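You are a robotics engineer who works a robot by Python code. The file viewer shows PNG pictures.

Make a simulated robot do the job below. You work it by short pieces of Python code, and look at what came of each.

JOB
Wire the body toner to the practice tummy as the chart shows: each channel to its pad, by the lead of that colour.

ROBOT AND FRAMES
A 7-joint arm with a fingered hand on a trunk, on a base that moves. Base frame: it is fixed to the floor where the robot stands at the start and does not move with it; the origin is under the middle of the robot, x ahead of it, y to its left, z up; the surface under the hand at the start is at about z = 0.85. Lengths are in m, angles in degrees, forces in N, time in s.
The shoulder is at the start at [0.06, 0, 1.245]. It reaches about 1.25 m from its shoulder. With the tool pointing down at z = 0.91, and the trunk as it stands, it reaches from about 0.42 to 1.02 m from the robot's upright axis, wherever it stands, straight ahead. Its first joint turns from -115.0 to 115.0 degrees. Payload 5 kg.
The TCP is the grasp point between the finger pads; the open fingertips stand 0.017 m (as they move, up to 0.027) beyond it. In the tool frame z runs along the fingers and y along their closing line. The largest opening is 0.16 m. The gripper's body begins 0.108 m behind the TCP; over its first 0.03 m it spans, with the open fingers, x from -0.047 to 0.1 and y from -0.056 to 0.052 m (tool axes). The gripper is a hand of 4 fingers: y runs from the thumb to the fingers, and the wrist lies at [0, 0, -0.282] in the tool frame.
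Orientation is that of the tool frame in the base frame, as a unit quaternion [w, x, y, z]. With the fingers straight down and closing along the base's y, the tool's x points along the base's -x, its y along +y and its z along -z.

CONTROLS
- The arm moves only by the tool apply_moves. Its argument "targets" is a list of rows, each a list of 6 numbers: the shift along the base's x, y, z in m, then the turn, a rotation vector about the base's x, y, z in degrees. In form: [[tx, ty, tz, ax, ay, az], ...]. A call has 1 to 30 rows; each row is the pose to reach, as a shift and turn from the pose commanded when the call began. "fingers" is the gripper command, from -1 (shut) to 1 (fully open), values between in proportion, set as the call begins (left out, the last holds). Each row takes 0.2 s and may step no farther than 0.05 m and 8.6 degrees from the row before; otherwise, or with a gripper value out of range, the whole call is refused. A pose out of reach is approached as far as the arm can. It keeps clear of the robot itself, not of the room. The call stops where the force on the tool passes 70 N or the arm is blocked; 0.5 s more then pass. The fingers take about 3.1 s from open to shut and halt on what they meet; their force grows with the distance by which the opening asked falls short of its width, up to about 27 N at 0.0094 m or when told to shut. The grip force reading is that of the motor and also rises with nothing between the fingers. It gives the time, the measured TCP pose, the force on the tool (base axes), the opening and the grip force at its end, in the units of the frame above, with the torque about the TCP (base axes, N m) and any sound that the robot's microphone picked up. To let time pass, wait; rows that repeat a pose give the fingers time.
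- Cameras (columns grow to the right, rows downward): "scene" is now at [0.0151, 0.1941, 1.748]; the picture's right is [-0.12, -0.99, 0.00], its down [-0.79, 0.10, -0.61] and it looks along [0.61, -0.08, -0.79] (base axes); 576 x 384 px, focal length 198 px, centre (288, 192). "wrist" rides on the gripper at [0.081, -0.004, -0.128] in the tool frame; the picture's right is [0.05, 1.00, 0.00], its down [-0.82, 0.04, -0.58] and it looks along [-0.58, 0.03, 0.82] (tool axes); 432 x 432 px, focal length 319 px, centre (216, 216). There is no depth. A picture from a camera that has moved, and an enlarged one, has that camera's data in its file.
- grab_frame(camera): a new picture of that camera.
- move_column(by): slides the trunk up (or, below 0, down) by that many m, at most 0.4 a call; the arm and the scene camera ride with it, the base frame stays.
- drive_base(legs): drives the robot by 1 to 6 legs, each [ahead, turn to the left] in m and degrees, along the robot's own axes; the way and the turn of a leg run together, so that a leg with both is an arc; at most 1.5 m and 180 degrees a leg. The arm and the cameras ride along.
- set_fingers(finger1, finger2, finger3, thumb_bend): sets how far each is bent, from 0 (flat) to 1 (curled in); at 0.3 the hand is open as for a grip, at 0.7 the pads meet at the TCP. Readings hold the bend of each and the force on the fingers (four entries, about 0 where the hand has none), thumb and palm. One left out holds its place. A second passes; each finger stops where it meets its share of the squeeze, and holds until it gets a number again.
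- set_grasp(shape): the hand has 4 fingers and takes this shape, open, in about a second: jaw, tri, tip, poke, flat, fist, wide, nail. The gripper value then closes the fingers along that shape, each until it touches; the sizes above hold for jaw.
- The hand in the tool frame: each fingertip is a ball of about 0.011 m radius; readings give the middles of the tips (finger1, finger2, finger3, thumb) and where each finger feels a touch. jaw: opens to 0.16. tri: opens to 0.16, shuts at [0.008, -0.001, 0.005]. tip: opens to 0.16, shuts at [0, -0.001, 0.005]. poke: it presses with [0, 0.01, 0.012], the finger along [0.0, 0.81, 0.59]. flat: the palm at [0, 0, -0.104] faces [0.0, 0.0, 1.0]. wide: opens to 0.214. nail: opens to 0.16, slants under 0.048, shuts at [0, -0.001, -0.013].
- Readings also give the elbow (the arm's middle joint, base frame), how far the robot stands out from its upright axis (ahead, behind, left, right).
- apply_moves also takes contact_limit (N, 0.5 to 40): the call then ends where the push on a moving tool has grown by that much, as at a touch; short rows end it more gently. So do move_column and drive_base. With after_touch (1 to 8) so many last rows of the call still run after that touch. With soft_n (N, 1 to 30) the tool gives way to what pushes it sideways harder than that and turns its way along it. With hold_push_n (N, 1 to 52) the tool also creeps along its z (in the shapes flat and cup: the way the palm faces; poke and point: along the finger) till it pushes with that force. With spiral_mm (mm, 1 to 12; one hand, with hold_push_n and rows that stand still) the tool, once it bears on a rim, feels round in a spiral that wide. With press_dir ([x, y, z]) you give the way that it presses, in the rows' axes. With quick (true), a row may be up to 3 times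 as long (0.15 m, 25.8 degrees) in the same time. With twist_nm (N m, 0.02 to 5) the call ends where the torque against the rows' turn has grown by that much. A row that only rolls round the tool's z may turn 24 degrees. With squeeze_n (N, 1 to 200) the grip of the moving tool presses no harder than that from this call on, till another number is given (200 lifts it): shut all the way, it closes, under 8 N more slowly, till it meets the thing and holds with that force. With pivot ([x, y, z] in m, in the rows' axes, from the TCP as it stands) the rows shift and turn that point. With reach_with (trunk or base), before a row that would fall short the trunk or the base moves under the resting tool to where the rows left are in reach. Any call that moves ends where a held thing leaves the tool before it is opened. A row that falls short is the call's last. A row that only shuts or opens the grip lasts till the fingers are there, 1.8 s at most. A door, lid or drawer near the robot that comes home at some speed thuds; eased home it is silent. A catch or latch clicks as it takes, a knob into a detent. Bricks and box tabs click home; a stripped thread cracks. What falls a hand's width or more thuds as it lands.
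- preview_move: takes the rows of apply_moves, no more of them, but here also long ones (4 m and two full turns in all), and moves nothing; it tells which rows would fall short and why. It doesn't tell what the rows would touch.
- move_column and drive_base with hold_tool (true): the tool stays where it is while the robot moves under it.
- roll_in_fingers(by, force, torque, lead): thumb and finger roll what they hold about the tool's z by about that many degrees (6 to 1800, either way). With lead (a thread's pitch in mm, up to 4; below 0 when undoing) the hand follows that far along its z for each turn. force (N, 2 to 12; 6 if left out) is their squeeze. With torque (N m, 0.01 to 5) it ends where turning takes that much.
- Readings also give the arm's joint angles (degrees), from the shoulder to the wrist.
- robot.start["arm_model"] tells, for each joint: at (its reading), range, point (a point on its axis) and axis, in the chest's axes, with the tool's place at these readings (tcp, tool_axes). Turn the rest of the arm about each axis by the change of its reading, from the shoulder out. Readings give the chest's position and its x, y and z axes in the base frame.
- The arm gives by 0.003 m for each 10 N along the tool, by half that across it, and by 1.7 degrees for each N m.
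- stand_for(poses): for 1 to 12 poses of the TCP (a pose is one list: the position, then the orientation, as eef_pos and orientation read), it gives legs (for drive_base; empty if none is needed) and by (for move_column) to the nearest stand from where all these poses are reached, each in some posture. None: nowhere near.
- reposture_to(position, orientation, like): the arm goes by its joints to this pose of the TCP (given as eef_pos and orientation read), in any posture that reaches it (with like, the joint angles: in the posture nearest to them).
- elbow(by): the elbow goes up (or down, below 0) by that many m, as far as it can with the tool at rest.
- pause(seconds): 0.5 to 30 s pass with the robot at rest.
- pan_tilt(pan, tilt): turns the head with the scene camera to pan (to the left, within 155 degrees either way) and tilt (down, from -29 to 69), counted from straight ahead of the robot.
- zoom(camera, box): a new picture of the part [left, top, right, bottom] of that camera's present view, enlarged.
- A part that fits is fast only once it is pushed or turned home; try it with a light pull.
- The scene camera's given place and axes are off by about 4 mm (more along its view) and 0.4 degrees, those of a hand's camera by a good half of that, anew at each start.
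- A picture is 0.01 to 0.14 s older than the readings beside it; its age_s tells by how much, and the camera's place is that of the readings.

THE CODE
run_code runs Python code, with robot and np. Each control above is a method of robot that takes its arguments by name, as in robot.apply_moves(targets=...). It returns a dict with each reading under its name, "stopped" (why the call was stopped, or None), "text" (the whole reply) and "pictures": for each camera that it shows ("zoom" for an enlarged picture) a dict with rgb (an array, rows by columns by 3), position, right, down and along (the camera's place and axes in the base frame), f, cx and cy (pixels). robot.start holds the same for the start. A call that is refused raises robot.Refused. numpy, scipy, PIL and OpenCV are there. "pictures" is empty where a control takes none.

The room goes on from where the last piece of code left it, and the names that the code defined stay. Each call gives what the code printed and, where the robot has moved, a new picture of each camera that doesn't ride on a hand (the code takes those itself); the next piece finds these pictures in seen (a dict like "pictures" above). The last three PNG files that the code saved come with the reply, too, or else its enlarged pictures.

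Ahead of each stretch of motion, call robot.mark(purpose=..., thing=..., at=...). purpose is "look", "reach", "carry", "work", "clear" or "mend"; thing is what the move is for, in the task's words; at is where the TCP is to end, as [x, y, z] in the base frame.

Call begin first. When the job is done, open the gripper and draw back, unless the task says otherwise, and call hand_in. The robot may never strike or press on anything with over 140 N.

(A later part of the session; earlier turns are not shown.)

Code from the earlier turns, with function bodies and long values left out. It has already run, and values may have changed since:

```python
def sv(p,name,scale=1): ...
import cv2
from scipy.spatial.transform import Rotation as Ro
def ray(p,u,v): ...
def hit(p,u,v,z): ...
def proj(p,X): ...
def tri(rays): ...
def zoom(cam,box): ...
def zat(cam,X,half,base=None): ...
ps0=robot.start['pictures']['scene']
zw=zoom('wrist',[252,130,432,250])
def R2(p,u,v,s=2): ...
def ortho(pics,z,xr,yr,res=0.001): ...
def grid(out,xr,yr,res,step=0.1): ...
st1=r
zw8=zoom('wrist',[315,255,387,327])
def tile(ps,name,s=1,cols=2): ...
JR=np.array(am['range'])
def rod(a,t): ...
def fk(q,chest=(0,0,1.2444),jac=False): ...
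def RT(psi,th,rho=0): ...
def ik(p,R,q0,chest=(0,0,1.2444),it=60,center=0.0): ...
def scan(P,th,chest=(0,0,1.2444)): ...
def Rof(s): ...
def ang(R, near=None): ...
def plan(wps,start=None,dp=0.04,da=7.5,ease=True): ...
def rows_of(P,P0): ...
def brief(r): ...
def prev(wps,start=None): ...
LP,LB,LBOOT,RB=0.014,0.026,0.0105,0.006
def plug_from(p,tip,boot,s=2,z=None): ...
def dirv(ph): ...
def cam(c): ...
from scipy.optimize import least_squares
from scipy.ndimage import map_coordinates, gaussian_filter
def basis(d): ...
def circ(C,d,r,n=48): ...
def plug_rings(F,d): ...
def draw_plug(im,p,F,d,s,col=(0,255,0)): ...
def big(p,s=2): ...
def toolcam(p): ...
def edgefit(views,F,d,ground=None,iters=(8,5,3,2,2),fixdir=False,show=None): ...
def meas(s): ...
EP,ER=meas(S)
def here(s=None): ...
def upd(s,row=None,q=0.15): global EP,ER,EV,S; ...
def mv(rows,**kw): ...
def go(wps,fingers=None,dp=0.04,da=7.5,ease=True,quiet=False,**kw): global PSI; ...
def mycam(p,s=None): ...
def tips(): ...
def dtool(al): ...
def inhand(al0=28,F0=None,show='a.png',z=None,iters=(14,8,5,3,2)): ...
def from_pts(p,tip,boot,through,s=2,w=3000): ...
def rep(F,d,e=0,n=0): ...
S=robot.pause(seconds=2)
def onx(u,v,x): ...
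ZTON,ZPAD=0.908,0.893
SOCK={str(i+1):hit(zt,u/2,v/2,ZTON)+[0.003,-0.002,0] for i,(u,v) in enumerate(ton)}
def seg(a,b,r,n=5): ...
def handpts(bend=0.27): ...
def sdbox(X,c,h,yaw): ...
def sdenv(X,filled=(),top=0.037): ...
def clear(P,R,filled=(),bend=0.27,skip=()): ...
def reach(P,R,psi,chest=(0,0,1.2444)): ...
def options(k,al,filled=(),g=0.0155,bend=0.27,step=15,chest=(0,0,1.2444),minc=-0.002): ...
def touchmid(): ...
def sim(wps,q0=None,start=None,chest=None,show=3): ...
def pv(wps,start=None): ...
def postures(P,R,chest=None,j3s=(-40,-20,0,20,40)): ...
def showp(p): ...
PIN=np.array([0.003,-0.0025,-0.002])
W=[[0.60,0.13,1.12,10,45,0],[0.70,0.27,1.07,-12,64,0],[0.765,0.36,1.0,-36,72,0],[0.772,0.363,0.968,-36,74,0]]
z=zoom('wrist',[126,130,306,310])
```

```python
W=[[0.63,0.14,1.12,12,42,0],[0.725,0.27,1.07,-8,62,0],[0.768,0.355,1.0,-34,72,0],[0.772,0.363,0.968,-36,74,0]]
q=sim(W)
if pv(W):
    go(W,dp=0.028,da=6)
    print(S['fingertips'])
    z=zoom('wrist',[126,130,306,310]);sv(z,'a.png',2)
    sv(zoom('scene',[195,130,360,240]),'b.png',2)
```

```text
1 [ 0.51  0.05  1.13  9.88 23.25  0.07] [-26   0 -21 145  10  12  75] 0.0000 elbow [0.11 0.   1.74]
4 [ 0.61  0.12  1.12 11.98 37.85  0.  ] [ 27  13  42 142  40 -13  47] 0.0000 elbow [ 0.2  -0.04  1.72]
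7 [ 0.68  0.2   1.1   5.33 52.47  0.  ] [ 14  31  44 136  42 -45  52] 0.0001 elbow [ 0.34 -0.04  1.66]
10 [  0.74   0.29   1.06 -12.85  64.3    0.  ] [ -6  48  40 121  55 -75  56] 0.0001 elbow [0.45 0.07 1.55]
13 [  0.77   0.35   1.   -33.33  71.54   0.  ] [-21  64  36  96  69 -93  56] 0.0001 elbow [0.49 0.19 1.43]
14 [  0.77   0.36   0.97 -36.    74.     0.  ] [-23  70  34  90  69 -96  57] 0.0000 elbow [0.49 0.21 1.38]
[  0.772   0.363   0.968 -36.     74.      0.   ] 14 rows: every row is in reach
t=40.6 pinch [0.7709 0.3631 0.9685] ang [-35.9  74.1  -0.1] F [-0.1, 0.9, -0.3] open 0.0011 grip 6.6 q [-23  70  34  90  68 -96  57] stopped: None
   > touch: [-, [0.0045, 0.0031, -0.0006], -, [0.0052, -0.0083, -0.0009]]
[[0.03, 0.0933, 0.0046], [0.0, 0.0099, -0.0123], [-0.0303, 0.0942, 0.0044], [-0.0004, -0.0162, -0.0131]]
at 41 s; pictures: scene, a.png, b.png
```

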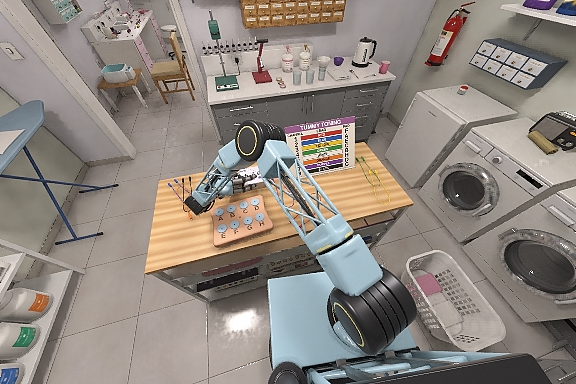

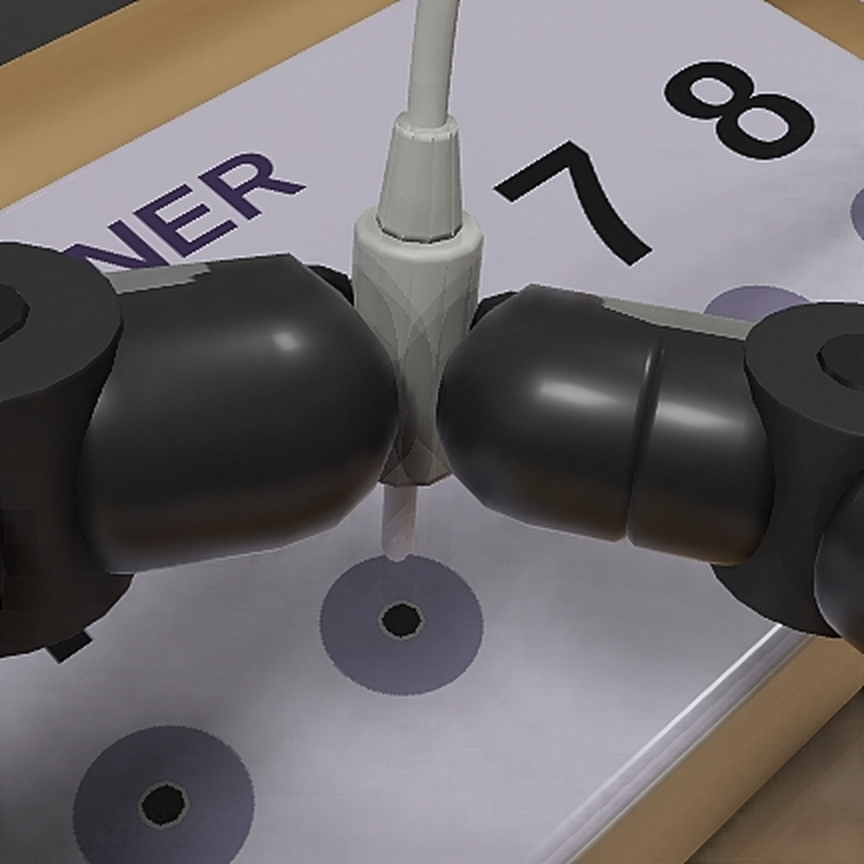

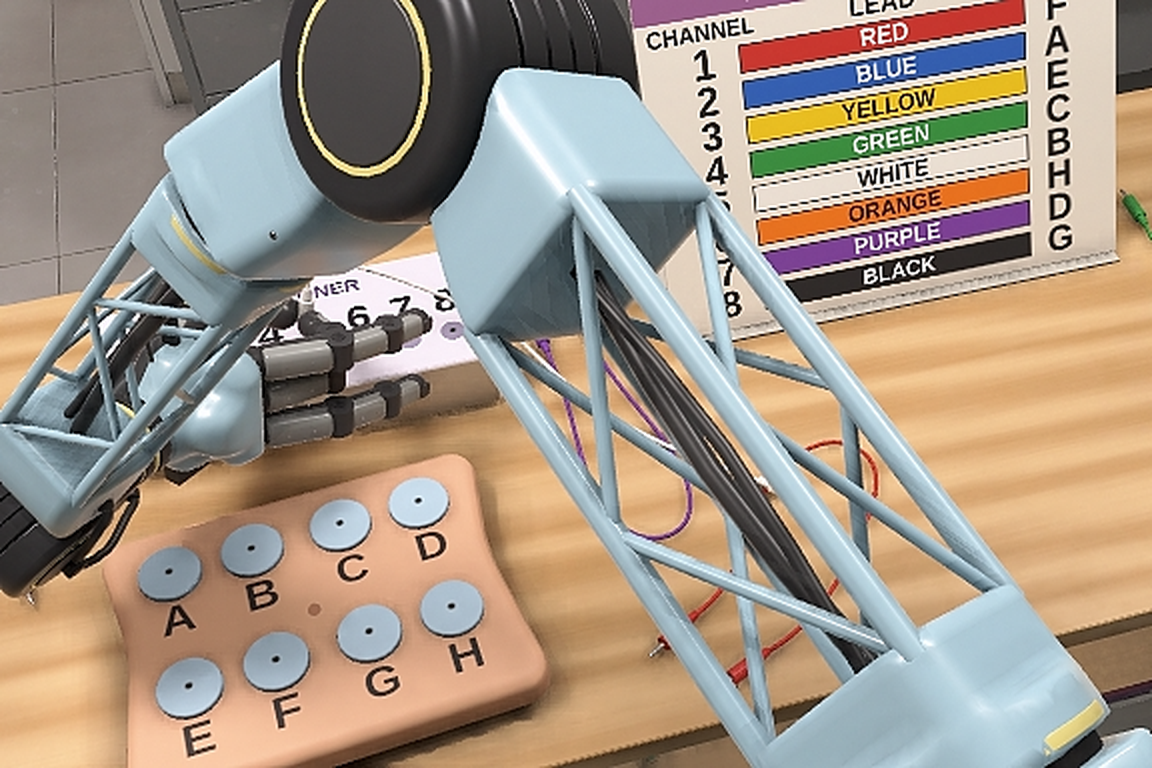

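```python
F,d=from_pts(toolcam(z),(397,546),(427,123),touchmid()+[0,0,-0.001]);rep(F,d)
F,d,e,n=edgefit([toolcam(z)],F,d,iters=(3,2,2),show='b.png');rep(F,d,e,n)
def ringfit(p,C,r,iters=(6,3,2),show=None,freeR=True):
    """fit a level circle round C (height fixed) to colour edges; gives centre and radius"""
    im=gaussian_filter(cv2.cvtColor(np.asarray(p['rgb']).astype(np.uint8),cv2.COLOR_RGB2LAB).astype(float)*[0.6,1.5,1.5],(0.8,0.8,0));C=np.array(C,float)
    t=np.linspace(0,2*np.pi,90,endpoint=False);U=np.c_[np.cos(t),np.sin(t),0*t]
    for rng in iters:
        uv=proj(p,C+r*U);T=np.roll(uv,-1,0)-np.roll(uv,1,0);N=np.c_[T[:,1],-T[:,0]];N/=np.linalg.norm(N,axis=1)[:,None];ob=[]
        for i in range(len(t)):
            ss=np.arange(-rng-1,rng+1.01,0.25);Q=uv[i]+np.outer(ss,N[i])
            if Q.min()<1 or Q[:,0].max()>im.shape[1]-1 or Q[:,1].max()>im.shape[0]-1: continue
            v=np.stack([map_coordinates(im[...,ch],[Q[:,1]-.5,Q[:,0]-.5],order=1) for ch in range(3)],1);gr=np.linalg.norm(v[8:]-v[:-8],axis=1);k=gr.argmax()
            if gr[k]>4: ob.append((i,uv[i]+N[i]*ss[4+k]))
        I=[o[0] for o in ob];Q=np.array([o[1] for o in ob])
        s=least_squares(lambda x:((proj(p,C+[x[0],x[1],0]+(r+x[2]*freeR)*U[I])-Q)*N[I]).sum(1),np.zeros(3),loss='cauchy',f_scale=0.7,x_scale=1e-3)
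        C=C+[s.x[0],s.x[1],0];r+=s.x[2]*freeR
    return C,r,float(np.median(np.abs(s.fun))),len(I)
zc_=mycam(z)
c5=ringfit(zc_,hit(zc_,401/2,621/2,ZTON),0.01);c4=ringfit(zc_,hit(zc_,164/2,805/2,ZTON),0.01)
print(c5,c4,np.linalg.norm(c5[0]-c4[0]))
print('tip',EP+ER@(F+d*LP),'dir',ER@d, 'cam',zc_['position'])
print(ringfit(mycam(zw,robot.start),hit(mycam(zw,robot.start),493/2,440/2,ZTON),0.01),hit(mycam(zw,robot.start),614/2,431/2,ZTON),hit(mycam(zw8,st1),409/2,411/2,ZTON))
print(np.diff([SOCK[str(i)] for i in range(1,9)],axis=0), np.linalg.norm(SOCK['1']-SOCK['8'])/7)
```

```text
face [-0.0129 -0.0035 -0.0022] alpha -1.6 skew -1.0 tip [-0.0269 -0.0037 -0.0026] err 0.00 n 0
face [-0.0124 -0.0035 -0.0031] alpha -4.7 skew -1.0 tip [-0.0264 -0.0038 -0.0043] err 0.33 n 161
(array([0.7729, 0.3617, 0.908 ]), np.float64(0.010528295250984088), 0.2422458135970276, 89) (array([0.7676, 0.3991, 0.908 ]), np.float64(0.010549179371036358), 0.2369903801248599, 64) 0.03778135764148385
tip [0.7635 0.3702 0.9409] dir [-0.2727  0.2224 -0.936 ] cam [0.6913 0.4237 1.0782]
(array([0.7897, 0.2586, 0.908 ]), np.float64(0.01022309797424018), 0.01682201686673376, 90) [0.7847 0.2951 0.908 ] [0.7948 0.2601 0.908 ]
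[[ 0.0055 -0.0353 -0.    ]
 [ 0.0055 -0.0357  0.    ]
 [ 0.0048 -0.0355  0.    ]
 [ 0.0054 -0.0352 -0.    ]
 [ 0.0054 -0.0355  0.    ]
 [ 0.0056 -0.0353  0.    ]
 [ 0.0052 -0.0357  0.    ]] 0.03583460974558049
at 41 s; pictures: b.png
```

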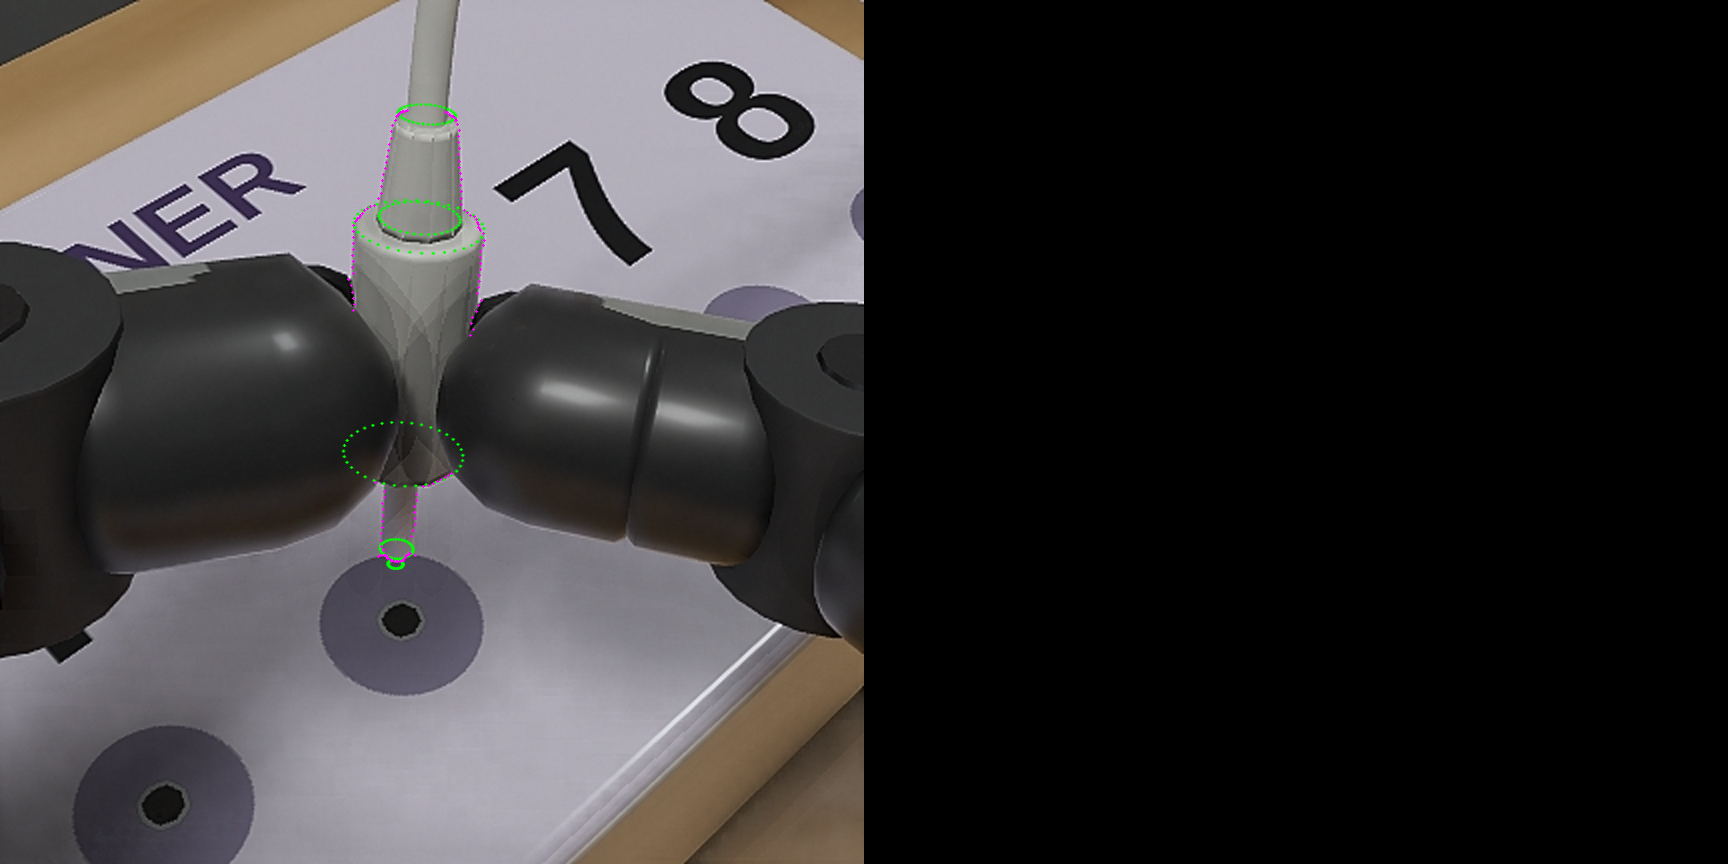

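```python
ZTON=0.9165;ZPAD=0.899
c5=ringfit(zc_,hit(zc_,401/2,621/2,ZTON),0.01);c4=ringfit(zc_,hit(zc_,164/2,805/2,ZTON),0.01);print(c5,c4)
TIP=np.array([-0.0266,-0.0037,-0.0033])
def at_tip(X,psi,th,rho=0):
    R=RT(psi,th,rho);return list(np.array(X)+R@(PIN-TIP))+[psi,th,rho]
w_=at_tip(c5[0]+[0,0,0.003],-36,76);print(w_)
R=RT(-36,76);print(clear(np.array(w_[:3])-R@PIN-[0,0,0.008],R))
go([w_],dp=0.006)
BI=[166,190,266,290]
z=zoom('wrist',BI);sv(z,'a.png',2);zc_=mycam(z)
print(proj(toolcam(z),TIP)*2, ringfit(zc_,c5[0],0.01),EP+ER@TIP)
```

```text
(array([0.7688, 0.3648, 0.9165]), np.float64(0.009999222202781067), 0.23476023366608267, 90) (array([0.7638, 0.4003, 0.9165]), np.float64(0.010025429246233068), 0.23703482134047937, 64)
[np.float64(0.7749561443273846), np.float64(0.3588771563571972), np.float64(0.9479062550334899), -36, 76, 0]
(np.float64(0.011107028697355376), 'palm/toner')
t=42.0 pinch [0.7747 0.3595 0.9482] ang [-35.9  76.1   0. ] F [-0.4, -0.5, 0.1] open 0.0011 grip 6.4 q [-24  72  33  88  66 -97  58] stopped: None
   > touch: [-, [0.0047, 0.0034, -0.0014], -, [0.0052, -0.0075, -0.0003]]
[367.8903 489.5688] (array([0.7683, 0.3652, 0.9165]), np.float64(0.009938505662460016), 0.37728684441981986, 88) [0.7686 0.3654 0.9198]
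at 42 s; pictures: scene, a.png
```

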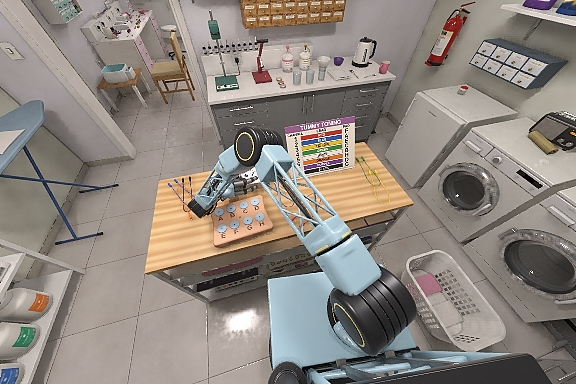

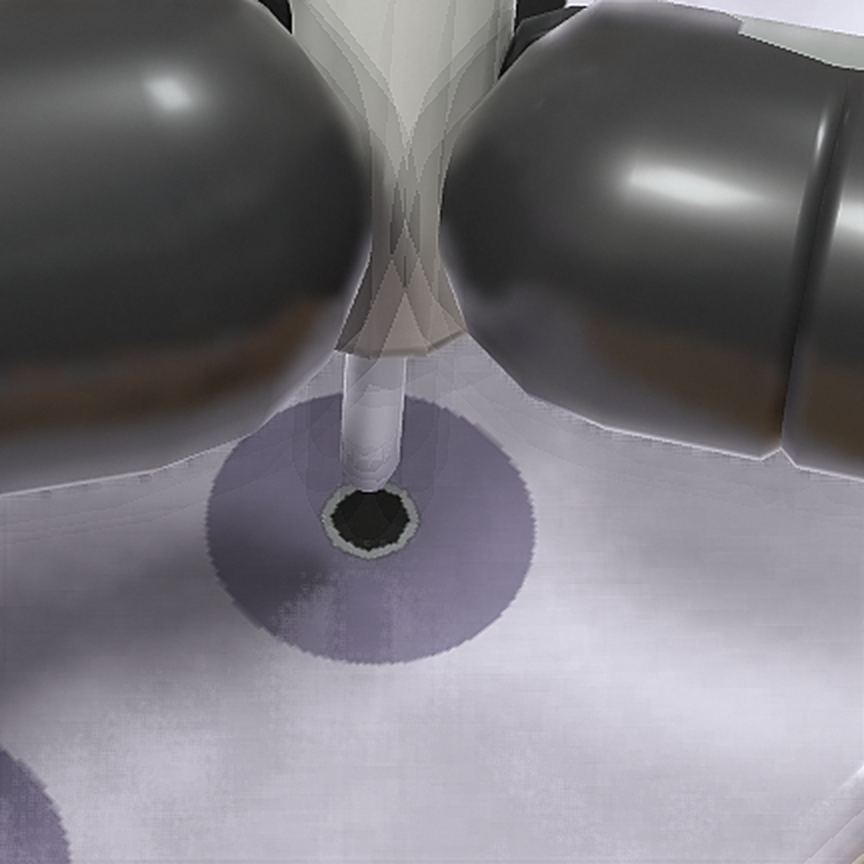

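```python
robot.mark(purpose='work',thing='white plug into channel 5',at=[0.775,0.36,0.93])
H5=np.array([0.7684,0.3651,ZTON]);e_=H5-(EP+ER@TIP)
P_before=EP.copy()
mv([[e_[0],e_[1],-0.0015*k] for k in range(1,9)],contact_limit=3)
brief(S);print('tip',EP+ER@TIP-H5,S['finger forces'])
z=zoom('wrist',BI);sv(z,'a.png',2)
```

```text
t=44.1 pinch [0.7755 0.3592 0.9403] ang [-35.9  76.1  -0. ] F [-0.3, 0.3, 0.4] open 0.0 grip 9.0 q [-24  73  32  88  66 -97  59] stopped: stopped in row 8: the force on the tool changed by as much as was asked; the commanded pose now lies on the row's line, as far along as the tool got
   > stopped in row 8: the force on the tool changed by as much as was asked; the commanded pose now lies on the row's line, as far along as the tool got
tip [ 0.001   0.     -0.0046] [0.0, 0.0, 0.0, 0.0, 0.0, 0.1]
at 44 s; pictures: scene, a.png
```

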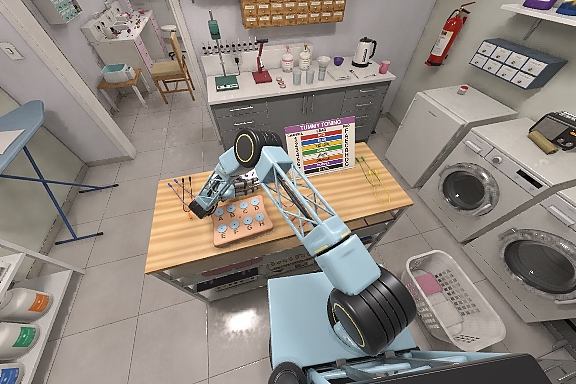

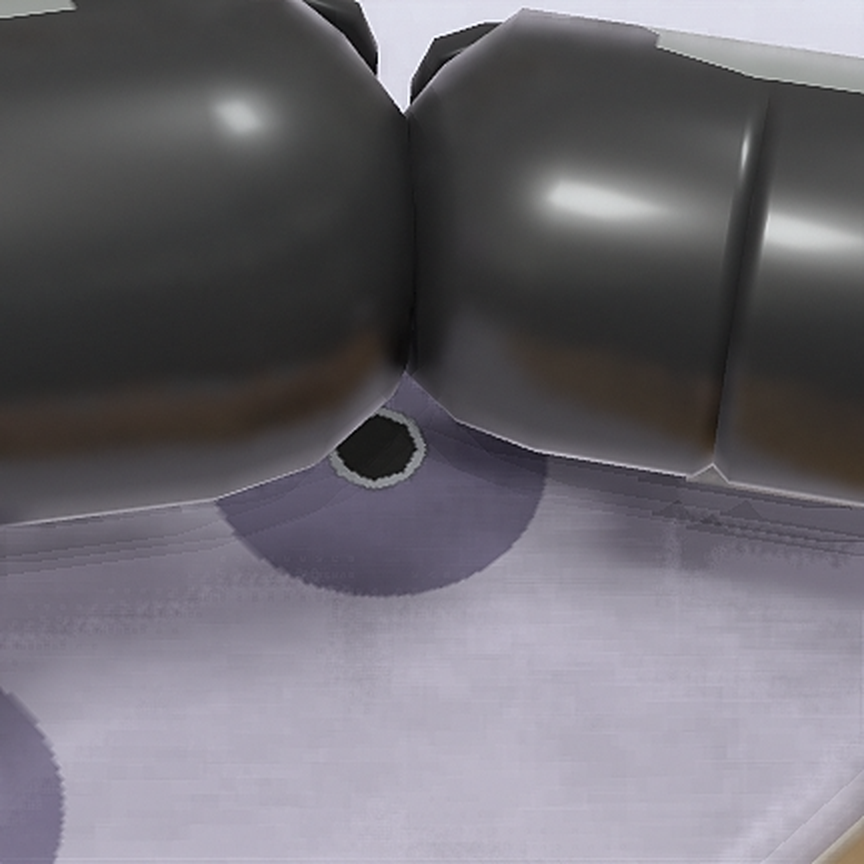

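```python
print(S['text'])
sv(cam('wrist'),'a.png',2)
sv(zoom('scene',[215,135,350,225]),'b.png',2)
```

```text
clock: 44.1
eef_pos: [0.7748, 0.3568, 0.9364]
orientation: [0.19, 0.75, -0.243, 0.586]
wrist_force: [-0.3, 0.3, 0.4]
torque: [0.01, -0.03, 0.0]
opening: 0.0
finger_force: 9.0
shape: nail
bend: [0.26, 0.76, 0.26, 0.87]
finger forces: [0.0, 0.0, 0.0, 0.0, 0.0, 0.1]
fingertips: [[0.0303, 0.0956, 0.0036], [0.0002, 0.0064, -0.0132], [-0.0298, 0.0963, 0.0043], [0.0001, -0.013, -0.0146]]
joint angles: [-24.1, 73.0, 32.5, 87.5, 66.3, -97.0, 58.6]
elbow: [0.4937, 0.2199, 1.3555]
joints allow a turn about the tool's z of: [120.0, -230.0]
trunk travel left (down, up): [-0.6, 0.39]
robot x, y, heading: [-0.0003, 0.0023, 0.2]
stands out: [0.799, 0.31, 0.585, 0.35]
chest position: [0.0002, 0.0008, 1.2452]
chest axes: [[1.0, 0.0, -0.0002], [0.0, 1.0, -0.0003], [0.0002, 0.0003, 1.0]]
head pan, tilt: [-7.1, 52.3]
stopped in row 8: the force on the tool changed by as much as was asked; the commanded pose now lies on the row's line, as far along as the tool got
at 45 s; pictures: a.png, b.png
```

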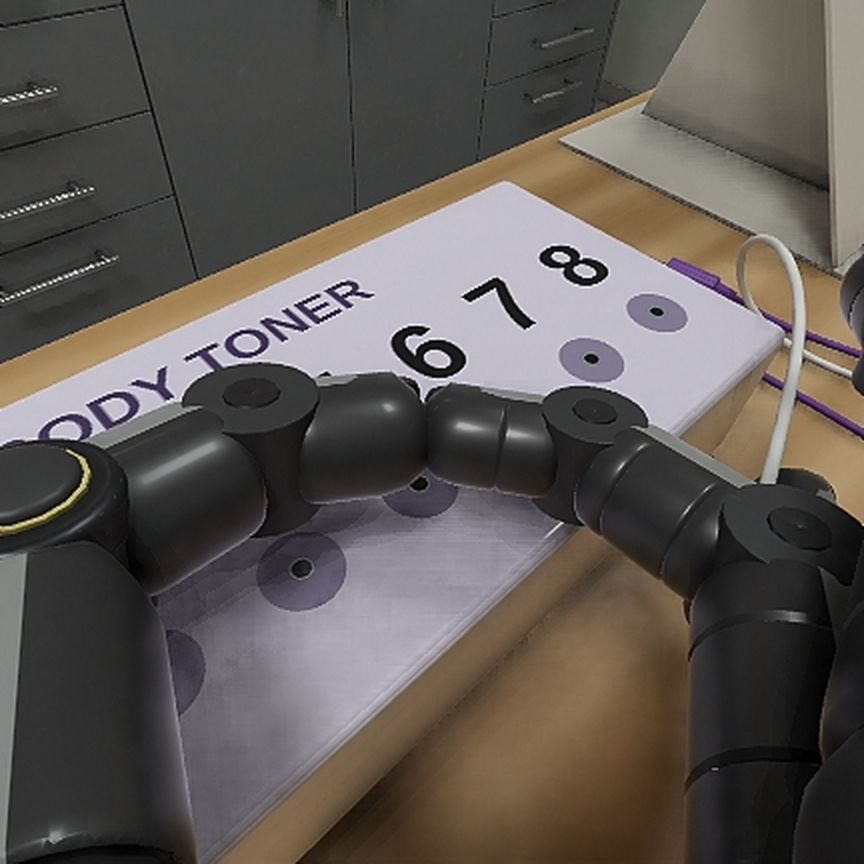

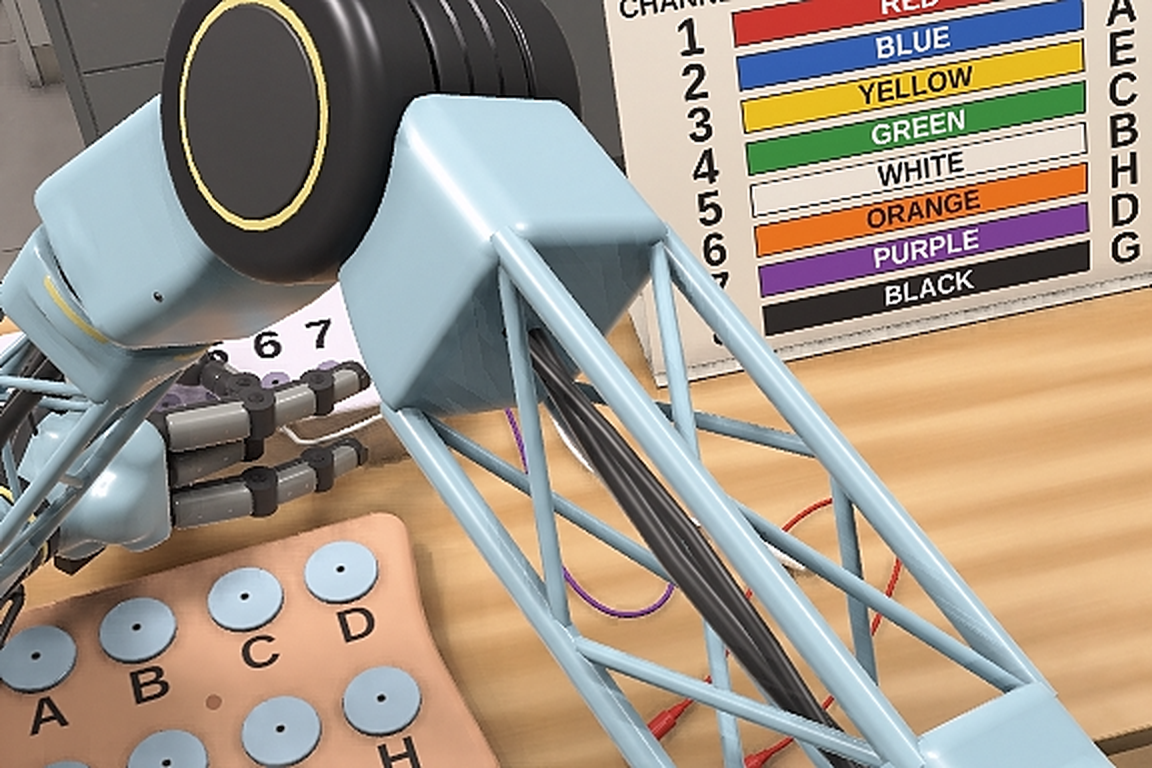

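```python
robot.mark(purpose='mend',thing='white lead',at=[0.66,0.08,1.05])
W=[[0.765,0.35,1.0,-30,70,0],[0.73,0.25,1.06,10,55,0],[0.66,0.10,1.05,70,40,0]]
q=sim(W)
if pv(W):
    go(W,fingers=-0.72)
    r=robot.set_fingers(finger1=0,finger2=0.62,finger3=1.0,thumb_bend=0.62); print(r['fingertips'],r['bend'],r['shape'],r['opening'],r['clock'])
    r=robot.pause(seconds=0.5); print(r['fingertips'],r['bend'],r['shape'],r['opening']); S=r
    sv(cam('wrist'),'a.png',2); sv(zoom('scene',[215,135,350,225]),'b.png',2)
```

```text
1 [  0.77   0.36   0.98 -32.96  72.54  -0.  ] [-21  67  35  94  67 -94  57] 0.0000 elbow [0.49 0.19 1.41]
4 [  0.75   0.31   1.04 -14.31  62.62   0.  ] [ -8  52  40 115  57 -75  54] 0.0000 elbow [0.47 0.09 1.53]
7 [ 0.73  0.26  1.06  6.52 56.05  0.  ] [  8  42  42 128  38 -53  51] 0.0000 elbow [ 0.42 -0.02  1.59]
10 [ 0.71  0.21  1.06 27.47 49.9   0.  ] [ 26  39  46 132  13 -30  49] 0.0000 elbow [ 0.38 -0.12  1.62]
13 [ 0.69  0.15  1.06 48.62 44.45  0.  ] [ 45  44  56 128 -10  -5  43] 0.0000 elbow [ 0.34 -0.23  1.59]
16 [ 0.66  0.1   1.05 70.   40.    0.  ] [ 57  54  65 122 -22  20  30] 0.0000 elbow [ 0.32 -0.32  1.53]
[ 0.66  0.1   1.05 70.   40.    0.  ] 16 rows: every row is in reach
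t=48.7 pinch [0.6601 0.0989 1.0508] ang [69.9 40.2  0.1] F [-0.4, -0.3, 0.2] open 0.0216 grip 0.2 q [ 57  53  64 122 -19  20  28] stopped: None
[[0.03, 0.1252, -0.0166], [-0.0003, 0.0123, -0.0063], [-0.0299, 0.0969, 0.0054], [-0.0004, -0.018, -0.0072]] [0.0, 0.72, 0.25, 0.62] fingers 0.1324 50.1
[[0.03, 0.1252, -0.0166], [-0.0006, 0.0152, -0.0031], [-0.0304, 0.0818, 0.0113], [-0.0004, -0.0176, -0.0057]] [0.0, 0.71, 0.33, 0.62] fingers 0.1329
at 51 s; pictures: scene, a.png, b.png
```

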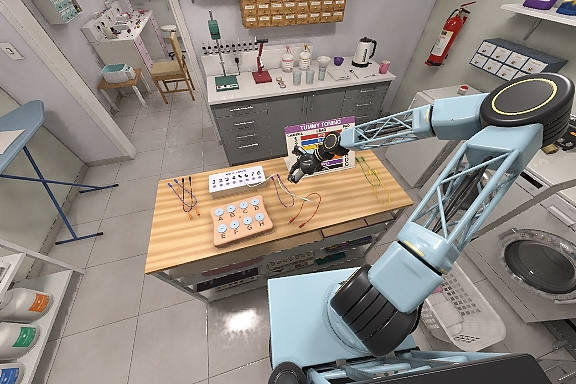

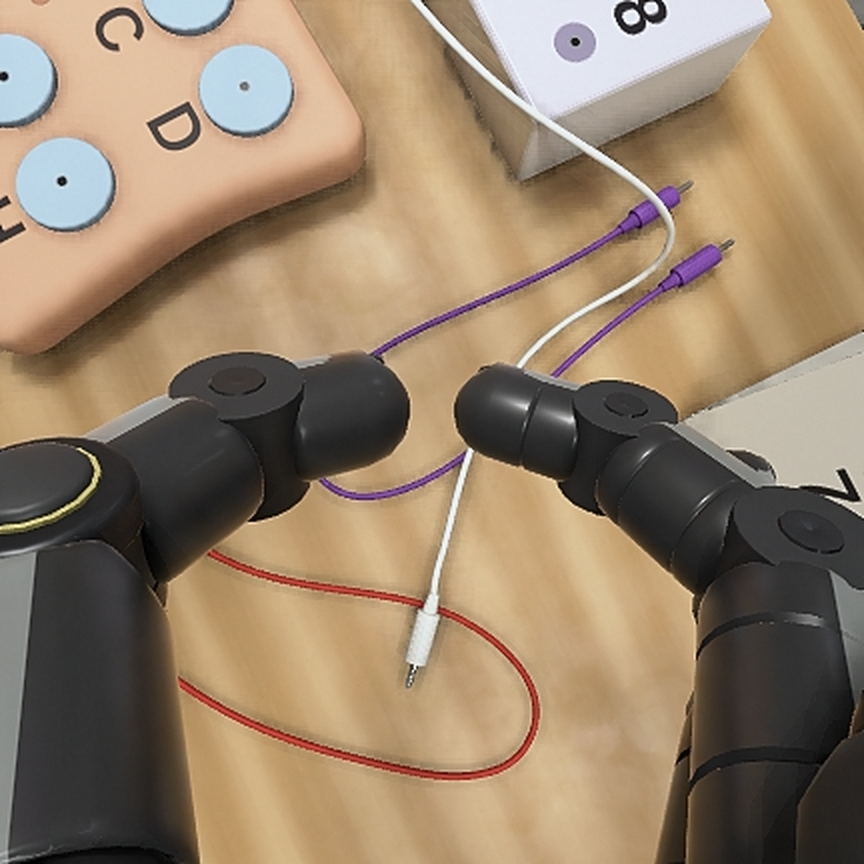

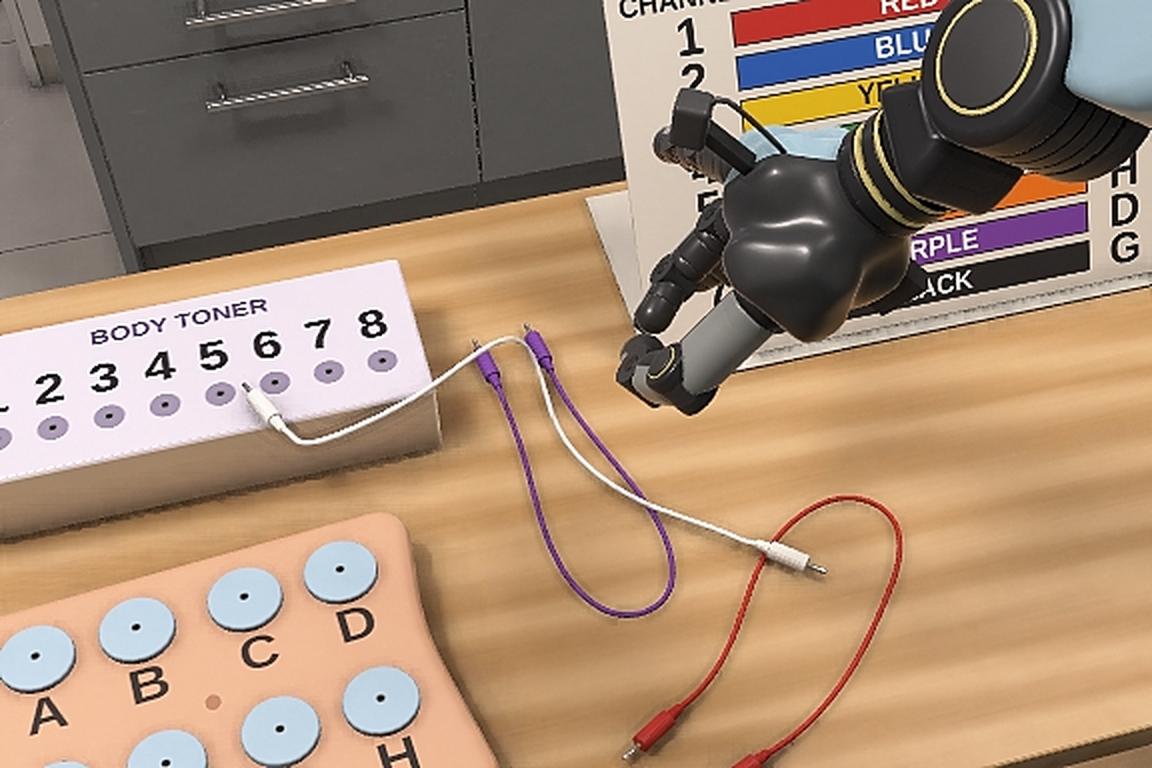

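```python
for i in range(5):
    r=robot.pause(seconds=0.9); print(r['clock'],r['fingertips'],r['bend'],r['opening'])
S=r
sv(cam('wrist'),'a.png',2); sv(zat('scene',here()[:3]+[0.01,-0.03,0.03],26),'b.png',2)
```

```text
51.5 [[0.03, 0.1252, -0.0166], [-0.0006, 0.0213, 0.0018], [-0.0293, 0.0561, 0.0167], [0.0001, -0.0236, 0.0]] [0.0, 0.66, 0.45, 0.62] 0.1383
52.4 [[0.03, 0.1252, -0.0166], [0.0007, 0.0266, 0.0055], [-0.0298, 0.0297, 0.0161], [-0.0004, -0.0277, 0.0041]] [0.0, 0.62, 0.58, 0.62] 0.1441
53.3 [[0.03, 0.1252, -0.0166], [0.0007, 0.0266, 0.0055], [-0.0293, 0.0048, 0.0094], [0.0001, -0.0292, 0.0042]] [0.0, 0.62, 0.71, 0.62] 0.1442
54.2 [[0.03, 0.1252, -0.0166], [0.0007, 0.0266, 0.0055], [-0.0299, -0.0103, 0.0017], [0.0001, -0.0292, 0.0042]] [0.0, 0.62, 0.77, 0.62] 0.1443
55.1 [[0.03, 0.1252, -0.0166], [0.0007, 0.0266, 0.0055], [-0.0299, -0.015, -0.0045], [0.0001, -0.0292, 0.0042]] [0.0, 0.62, 0.8, 0.62] 0.1444
at 55 s; pictures: scene, a.png, b.png
```

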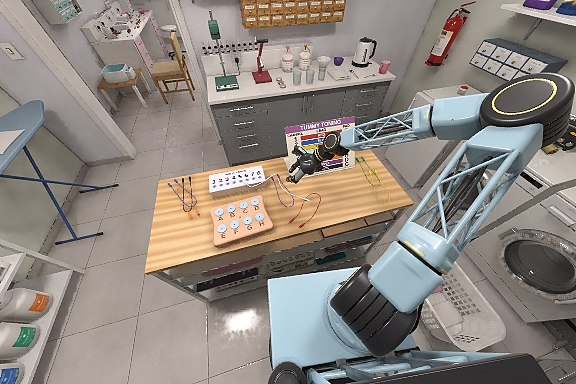

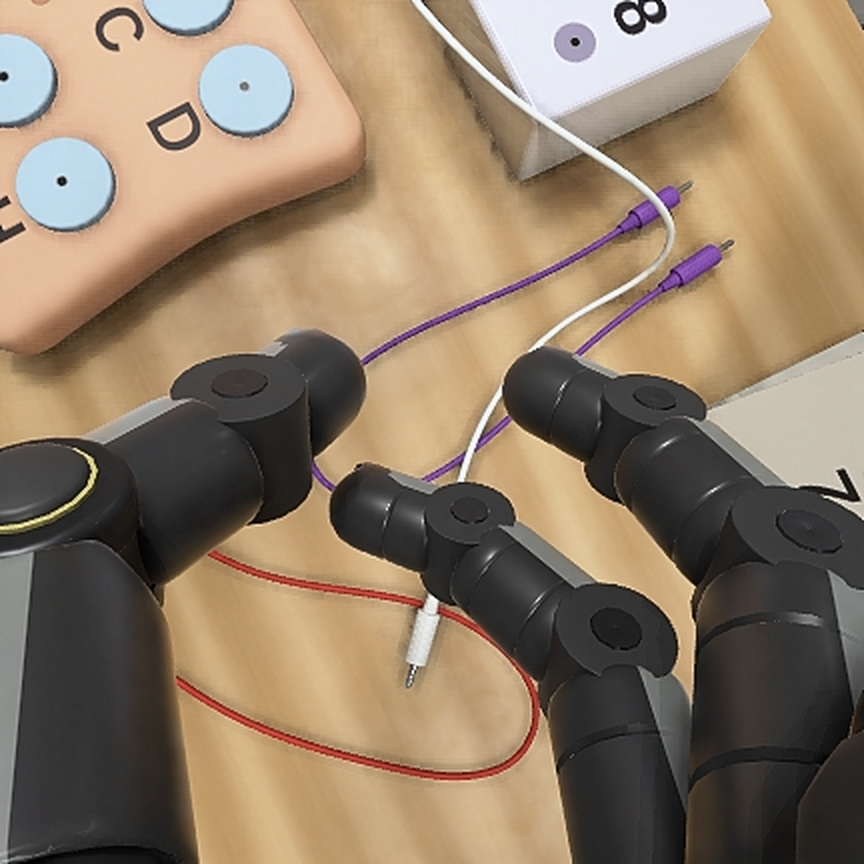

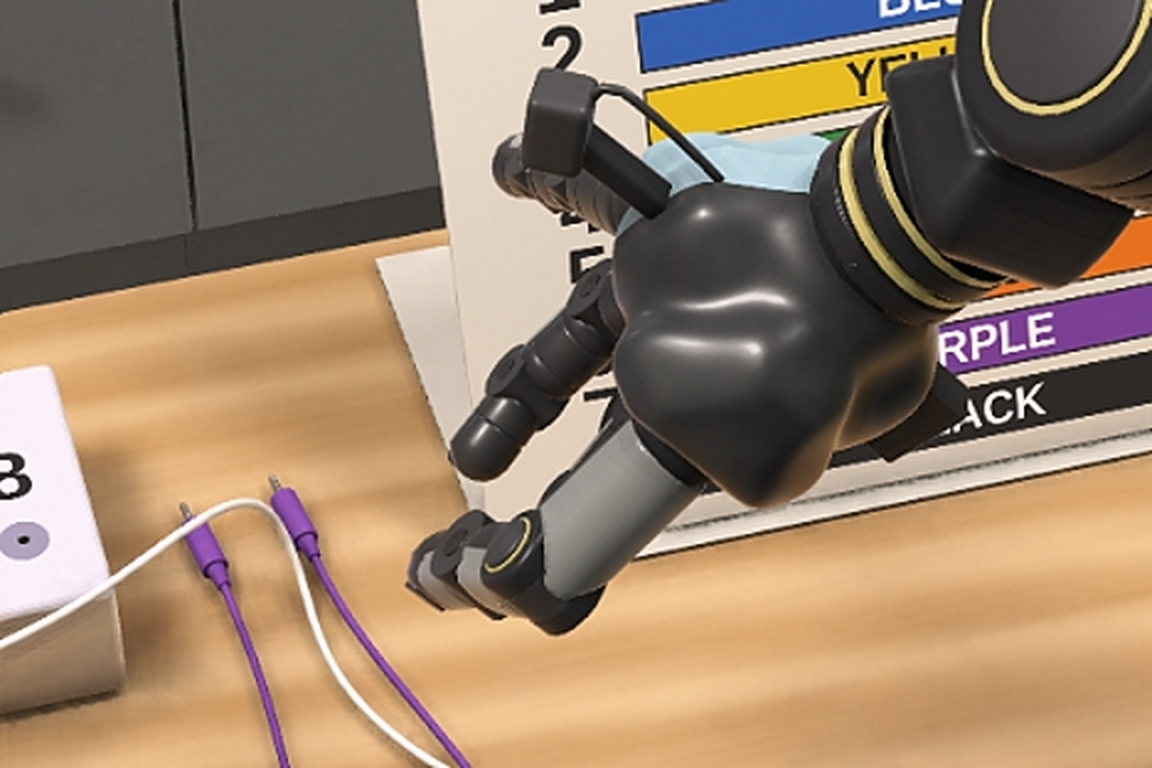

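```python
for i in range(4):
    r=robot.pause(seconds=2); print(r['clock'],r['fingertips'],r['bend'],r['finger_force'],r['finger forces'])
S=r
sv(cam('wrist'),'a.png',2)
```

```text
57.1 [[0.03, 0.1252, -0.0166], [0.0007, 0.0266, 0.0055], [-0.03, -0.0229, -0.0205], [0.0001, -0.0292, 0.0042]] [0.0, 0.62, 0.87, 0.62] 0.1 [0.0, 0.0, 0.0, 0.0, 0.0, 0.1]
59.1 [[0.03, 0.1252, -0.0166], [0.0007, 0.0266, 0.0055], [-0.0295, -0.0273, -0.0378], [0.0001, -0.0292, 0.0042]] [0.0, 0.62, 0.94, 0.62] 0.2 [0.0, 0.0, 0.1, 0.0, 0.0, 0.0]
61.1 [[0.03, 0.1252, -0.0166], [0.0007, 0.0266, 0.0055], [-0.03, -0.0258, -0.0522], [0.0001, -0.0292, 0.0042]] [0.0, 0.62, 1.0, 0.62] 0.1 [0.1, 0.0, 0.1, 0.0, 0.0, 0.0]
63.1 [[0.03, 0.1252, -0.0166], [0.0007, 0.0266, 0.0055], [-0.03, -0.0258, -0.0522], [0.0001, -0.0292, 0.0042]] [0.0, 0.62, 1.0, 0.62] 0.1 [0.0, 0.0, 0.0, 0.0, 0.1, 0.0]
at 63 s; pictures: scene, a.png
```

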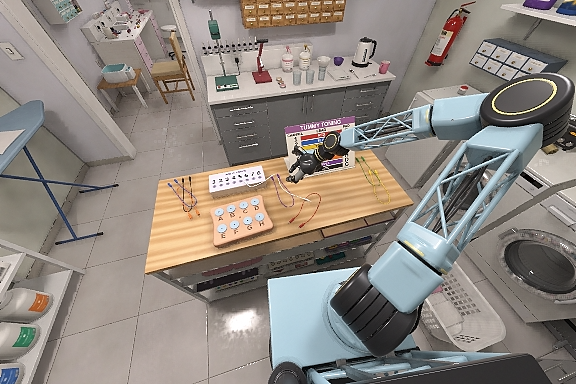

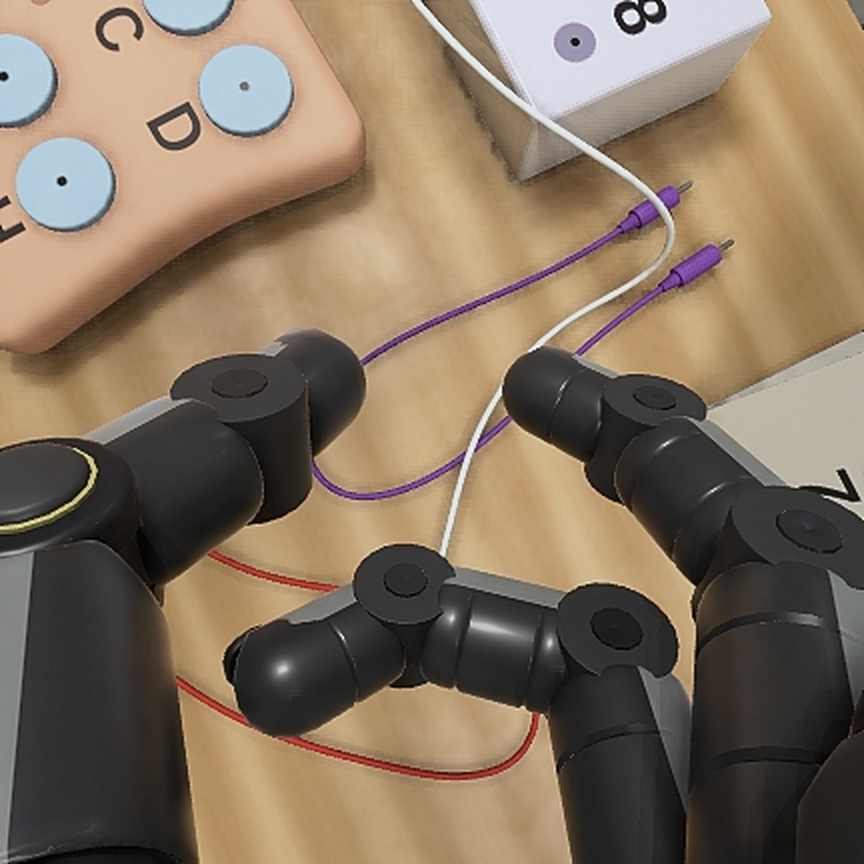

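```python
pw=toolcam(cam('wrist'))
def tx(u,v,x):
    o,d=ray(pw,u/2,v/2);return o+d*(x-o[0])/d[0]
for nm,u,v,x in [('f3 dip',405,579,-0.019),('f3 pip',617,628,-0.018),('f2 dip',655,398,0.011),('f2 pip',811,531,0.012),('th j3',240,383,0.013),('th j2',25,487,0.015)]: print(nm,tx(u,v,x))
# scene camera correction from sockets measured by the wrist camera
ps=cam('scene');print(ps['position'],ps['along'],ps0['position'],ps0['along'])
zs=zat('scene',[0.76,0.34,0.92],12);sv(zs,'a.png',2)
zwA=mycam(zoom('wrist',[0,0,160,160]));sv(zwA,'b.png',2)
zwB=mycam(zoom('wrist',[245,0,385,140]));sv(zwB,'c.png',2)
```

```text
f3 dip [-0.019  -0.0057 -0.039 ]
f3 pip [-0.018   0.0352 -0.0502]
f2 dip [ 0.011   0.0459 -0.0128]
f2 pip [ 0.012   0.0594 -0.0535]
th j3 [ 0.013  -0.0407 -0.0174]
th j2 [ 0.015  -0.0642 -0.0537]
[0.0152 0.1939 1.7474] [ 0.6063 -0.0751 -0.7917] [0.0151 0.1941 1.748 ] [ 0.6064 -0.0752 -0.7916]
at 63 s; pictures: a.png, b.png, c.png
```

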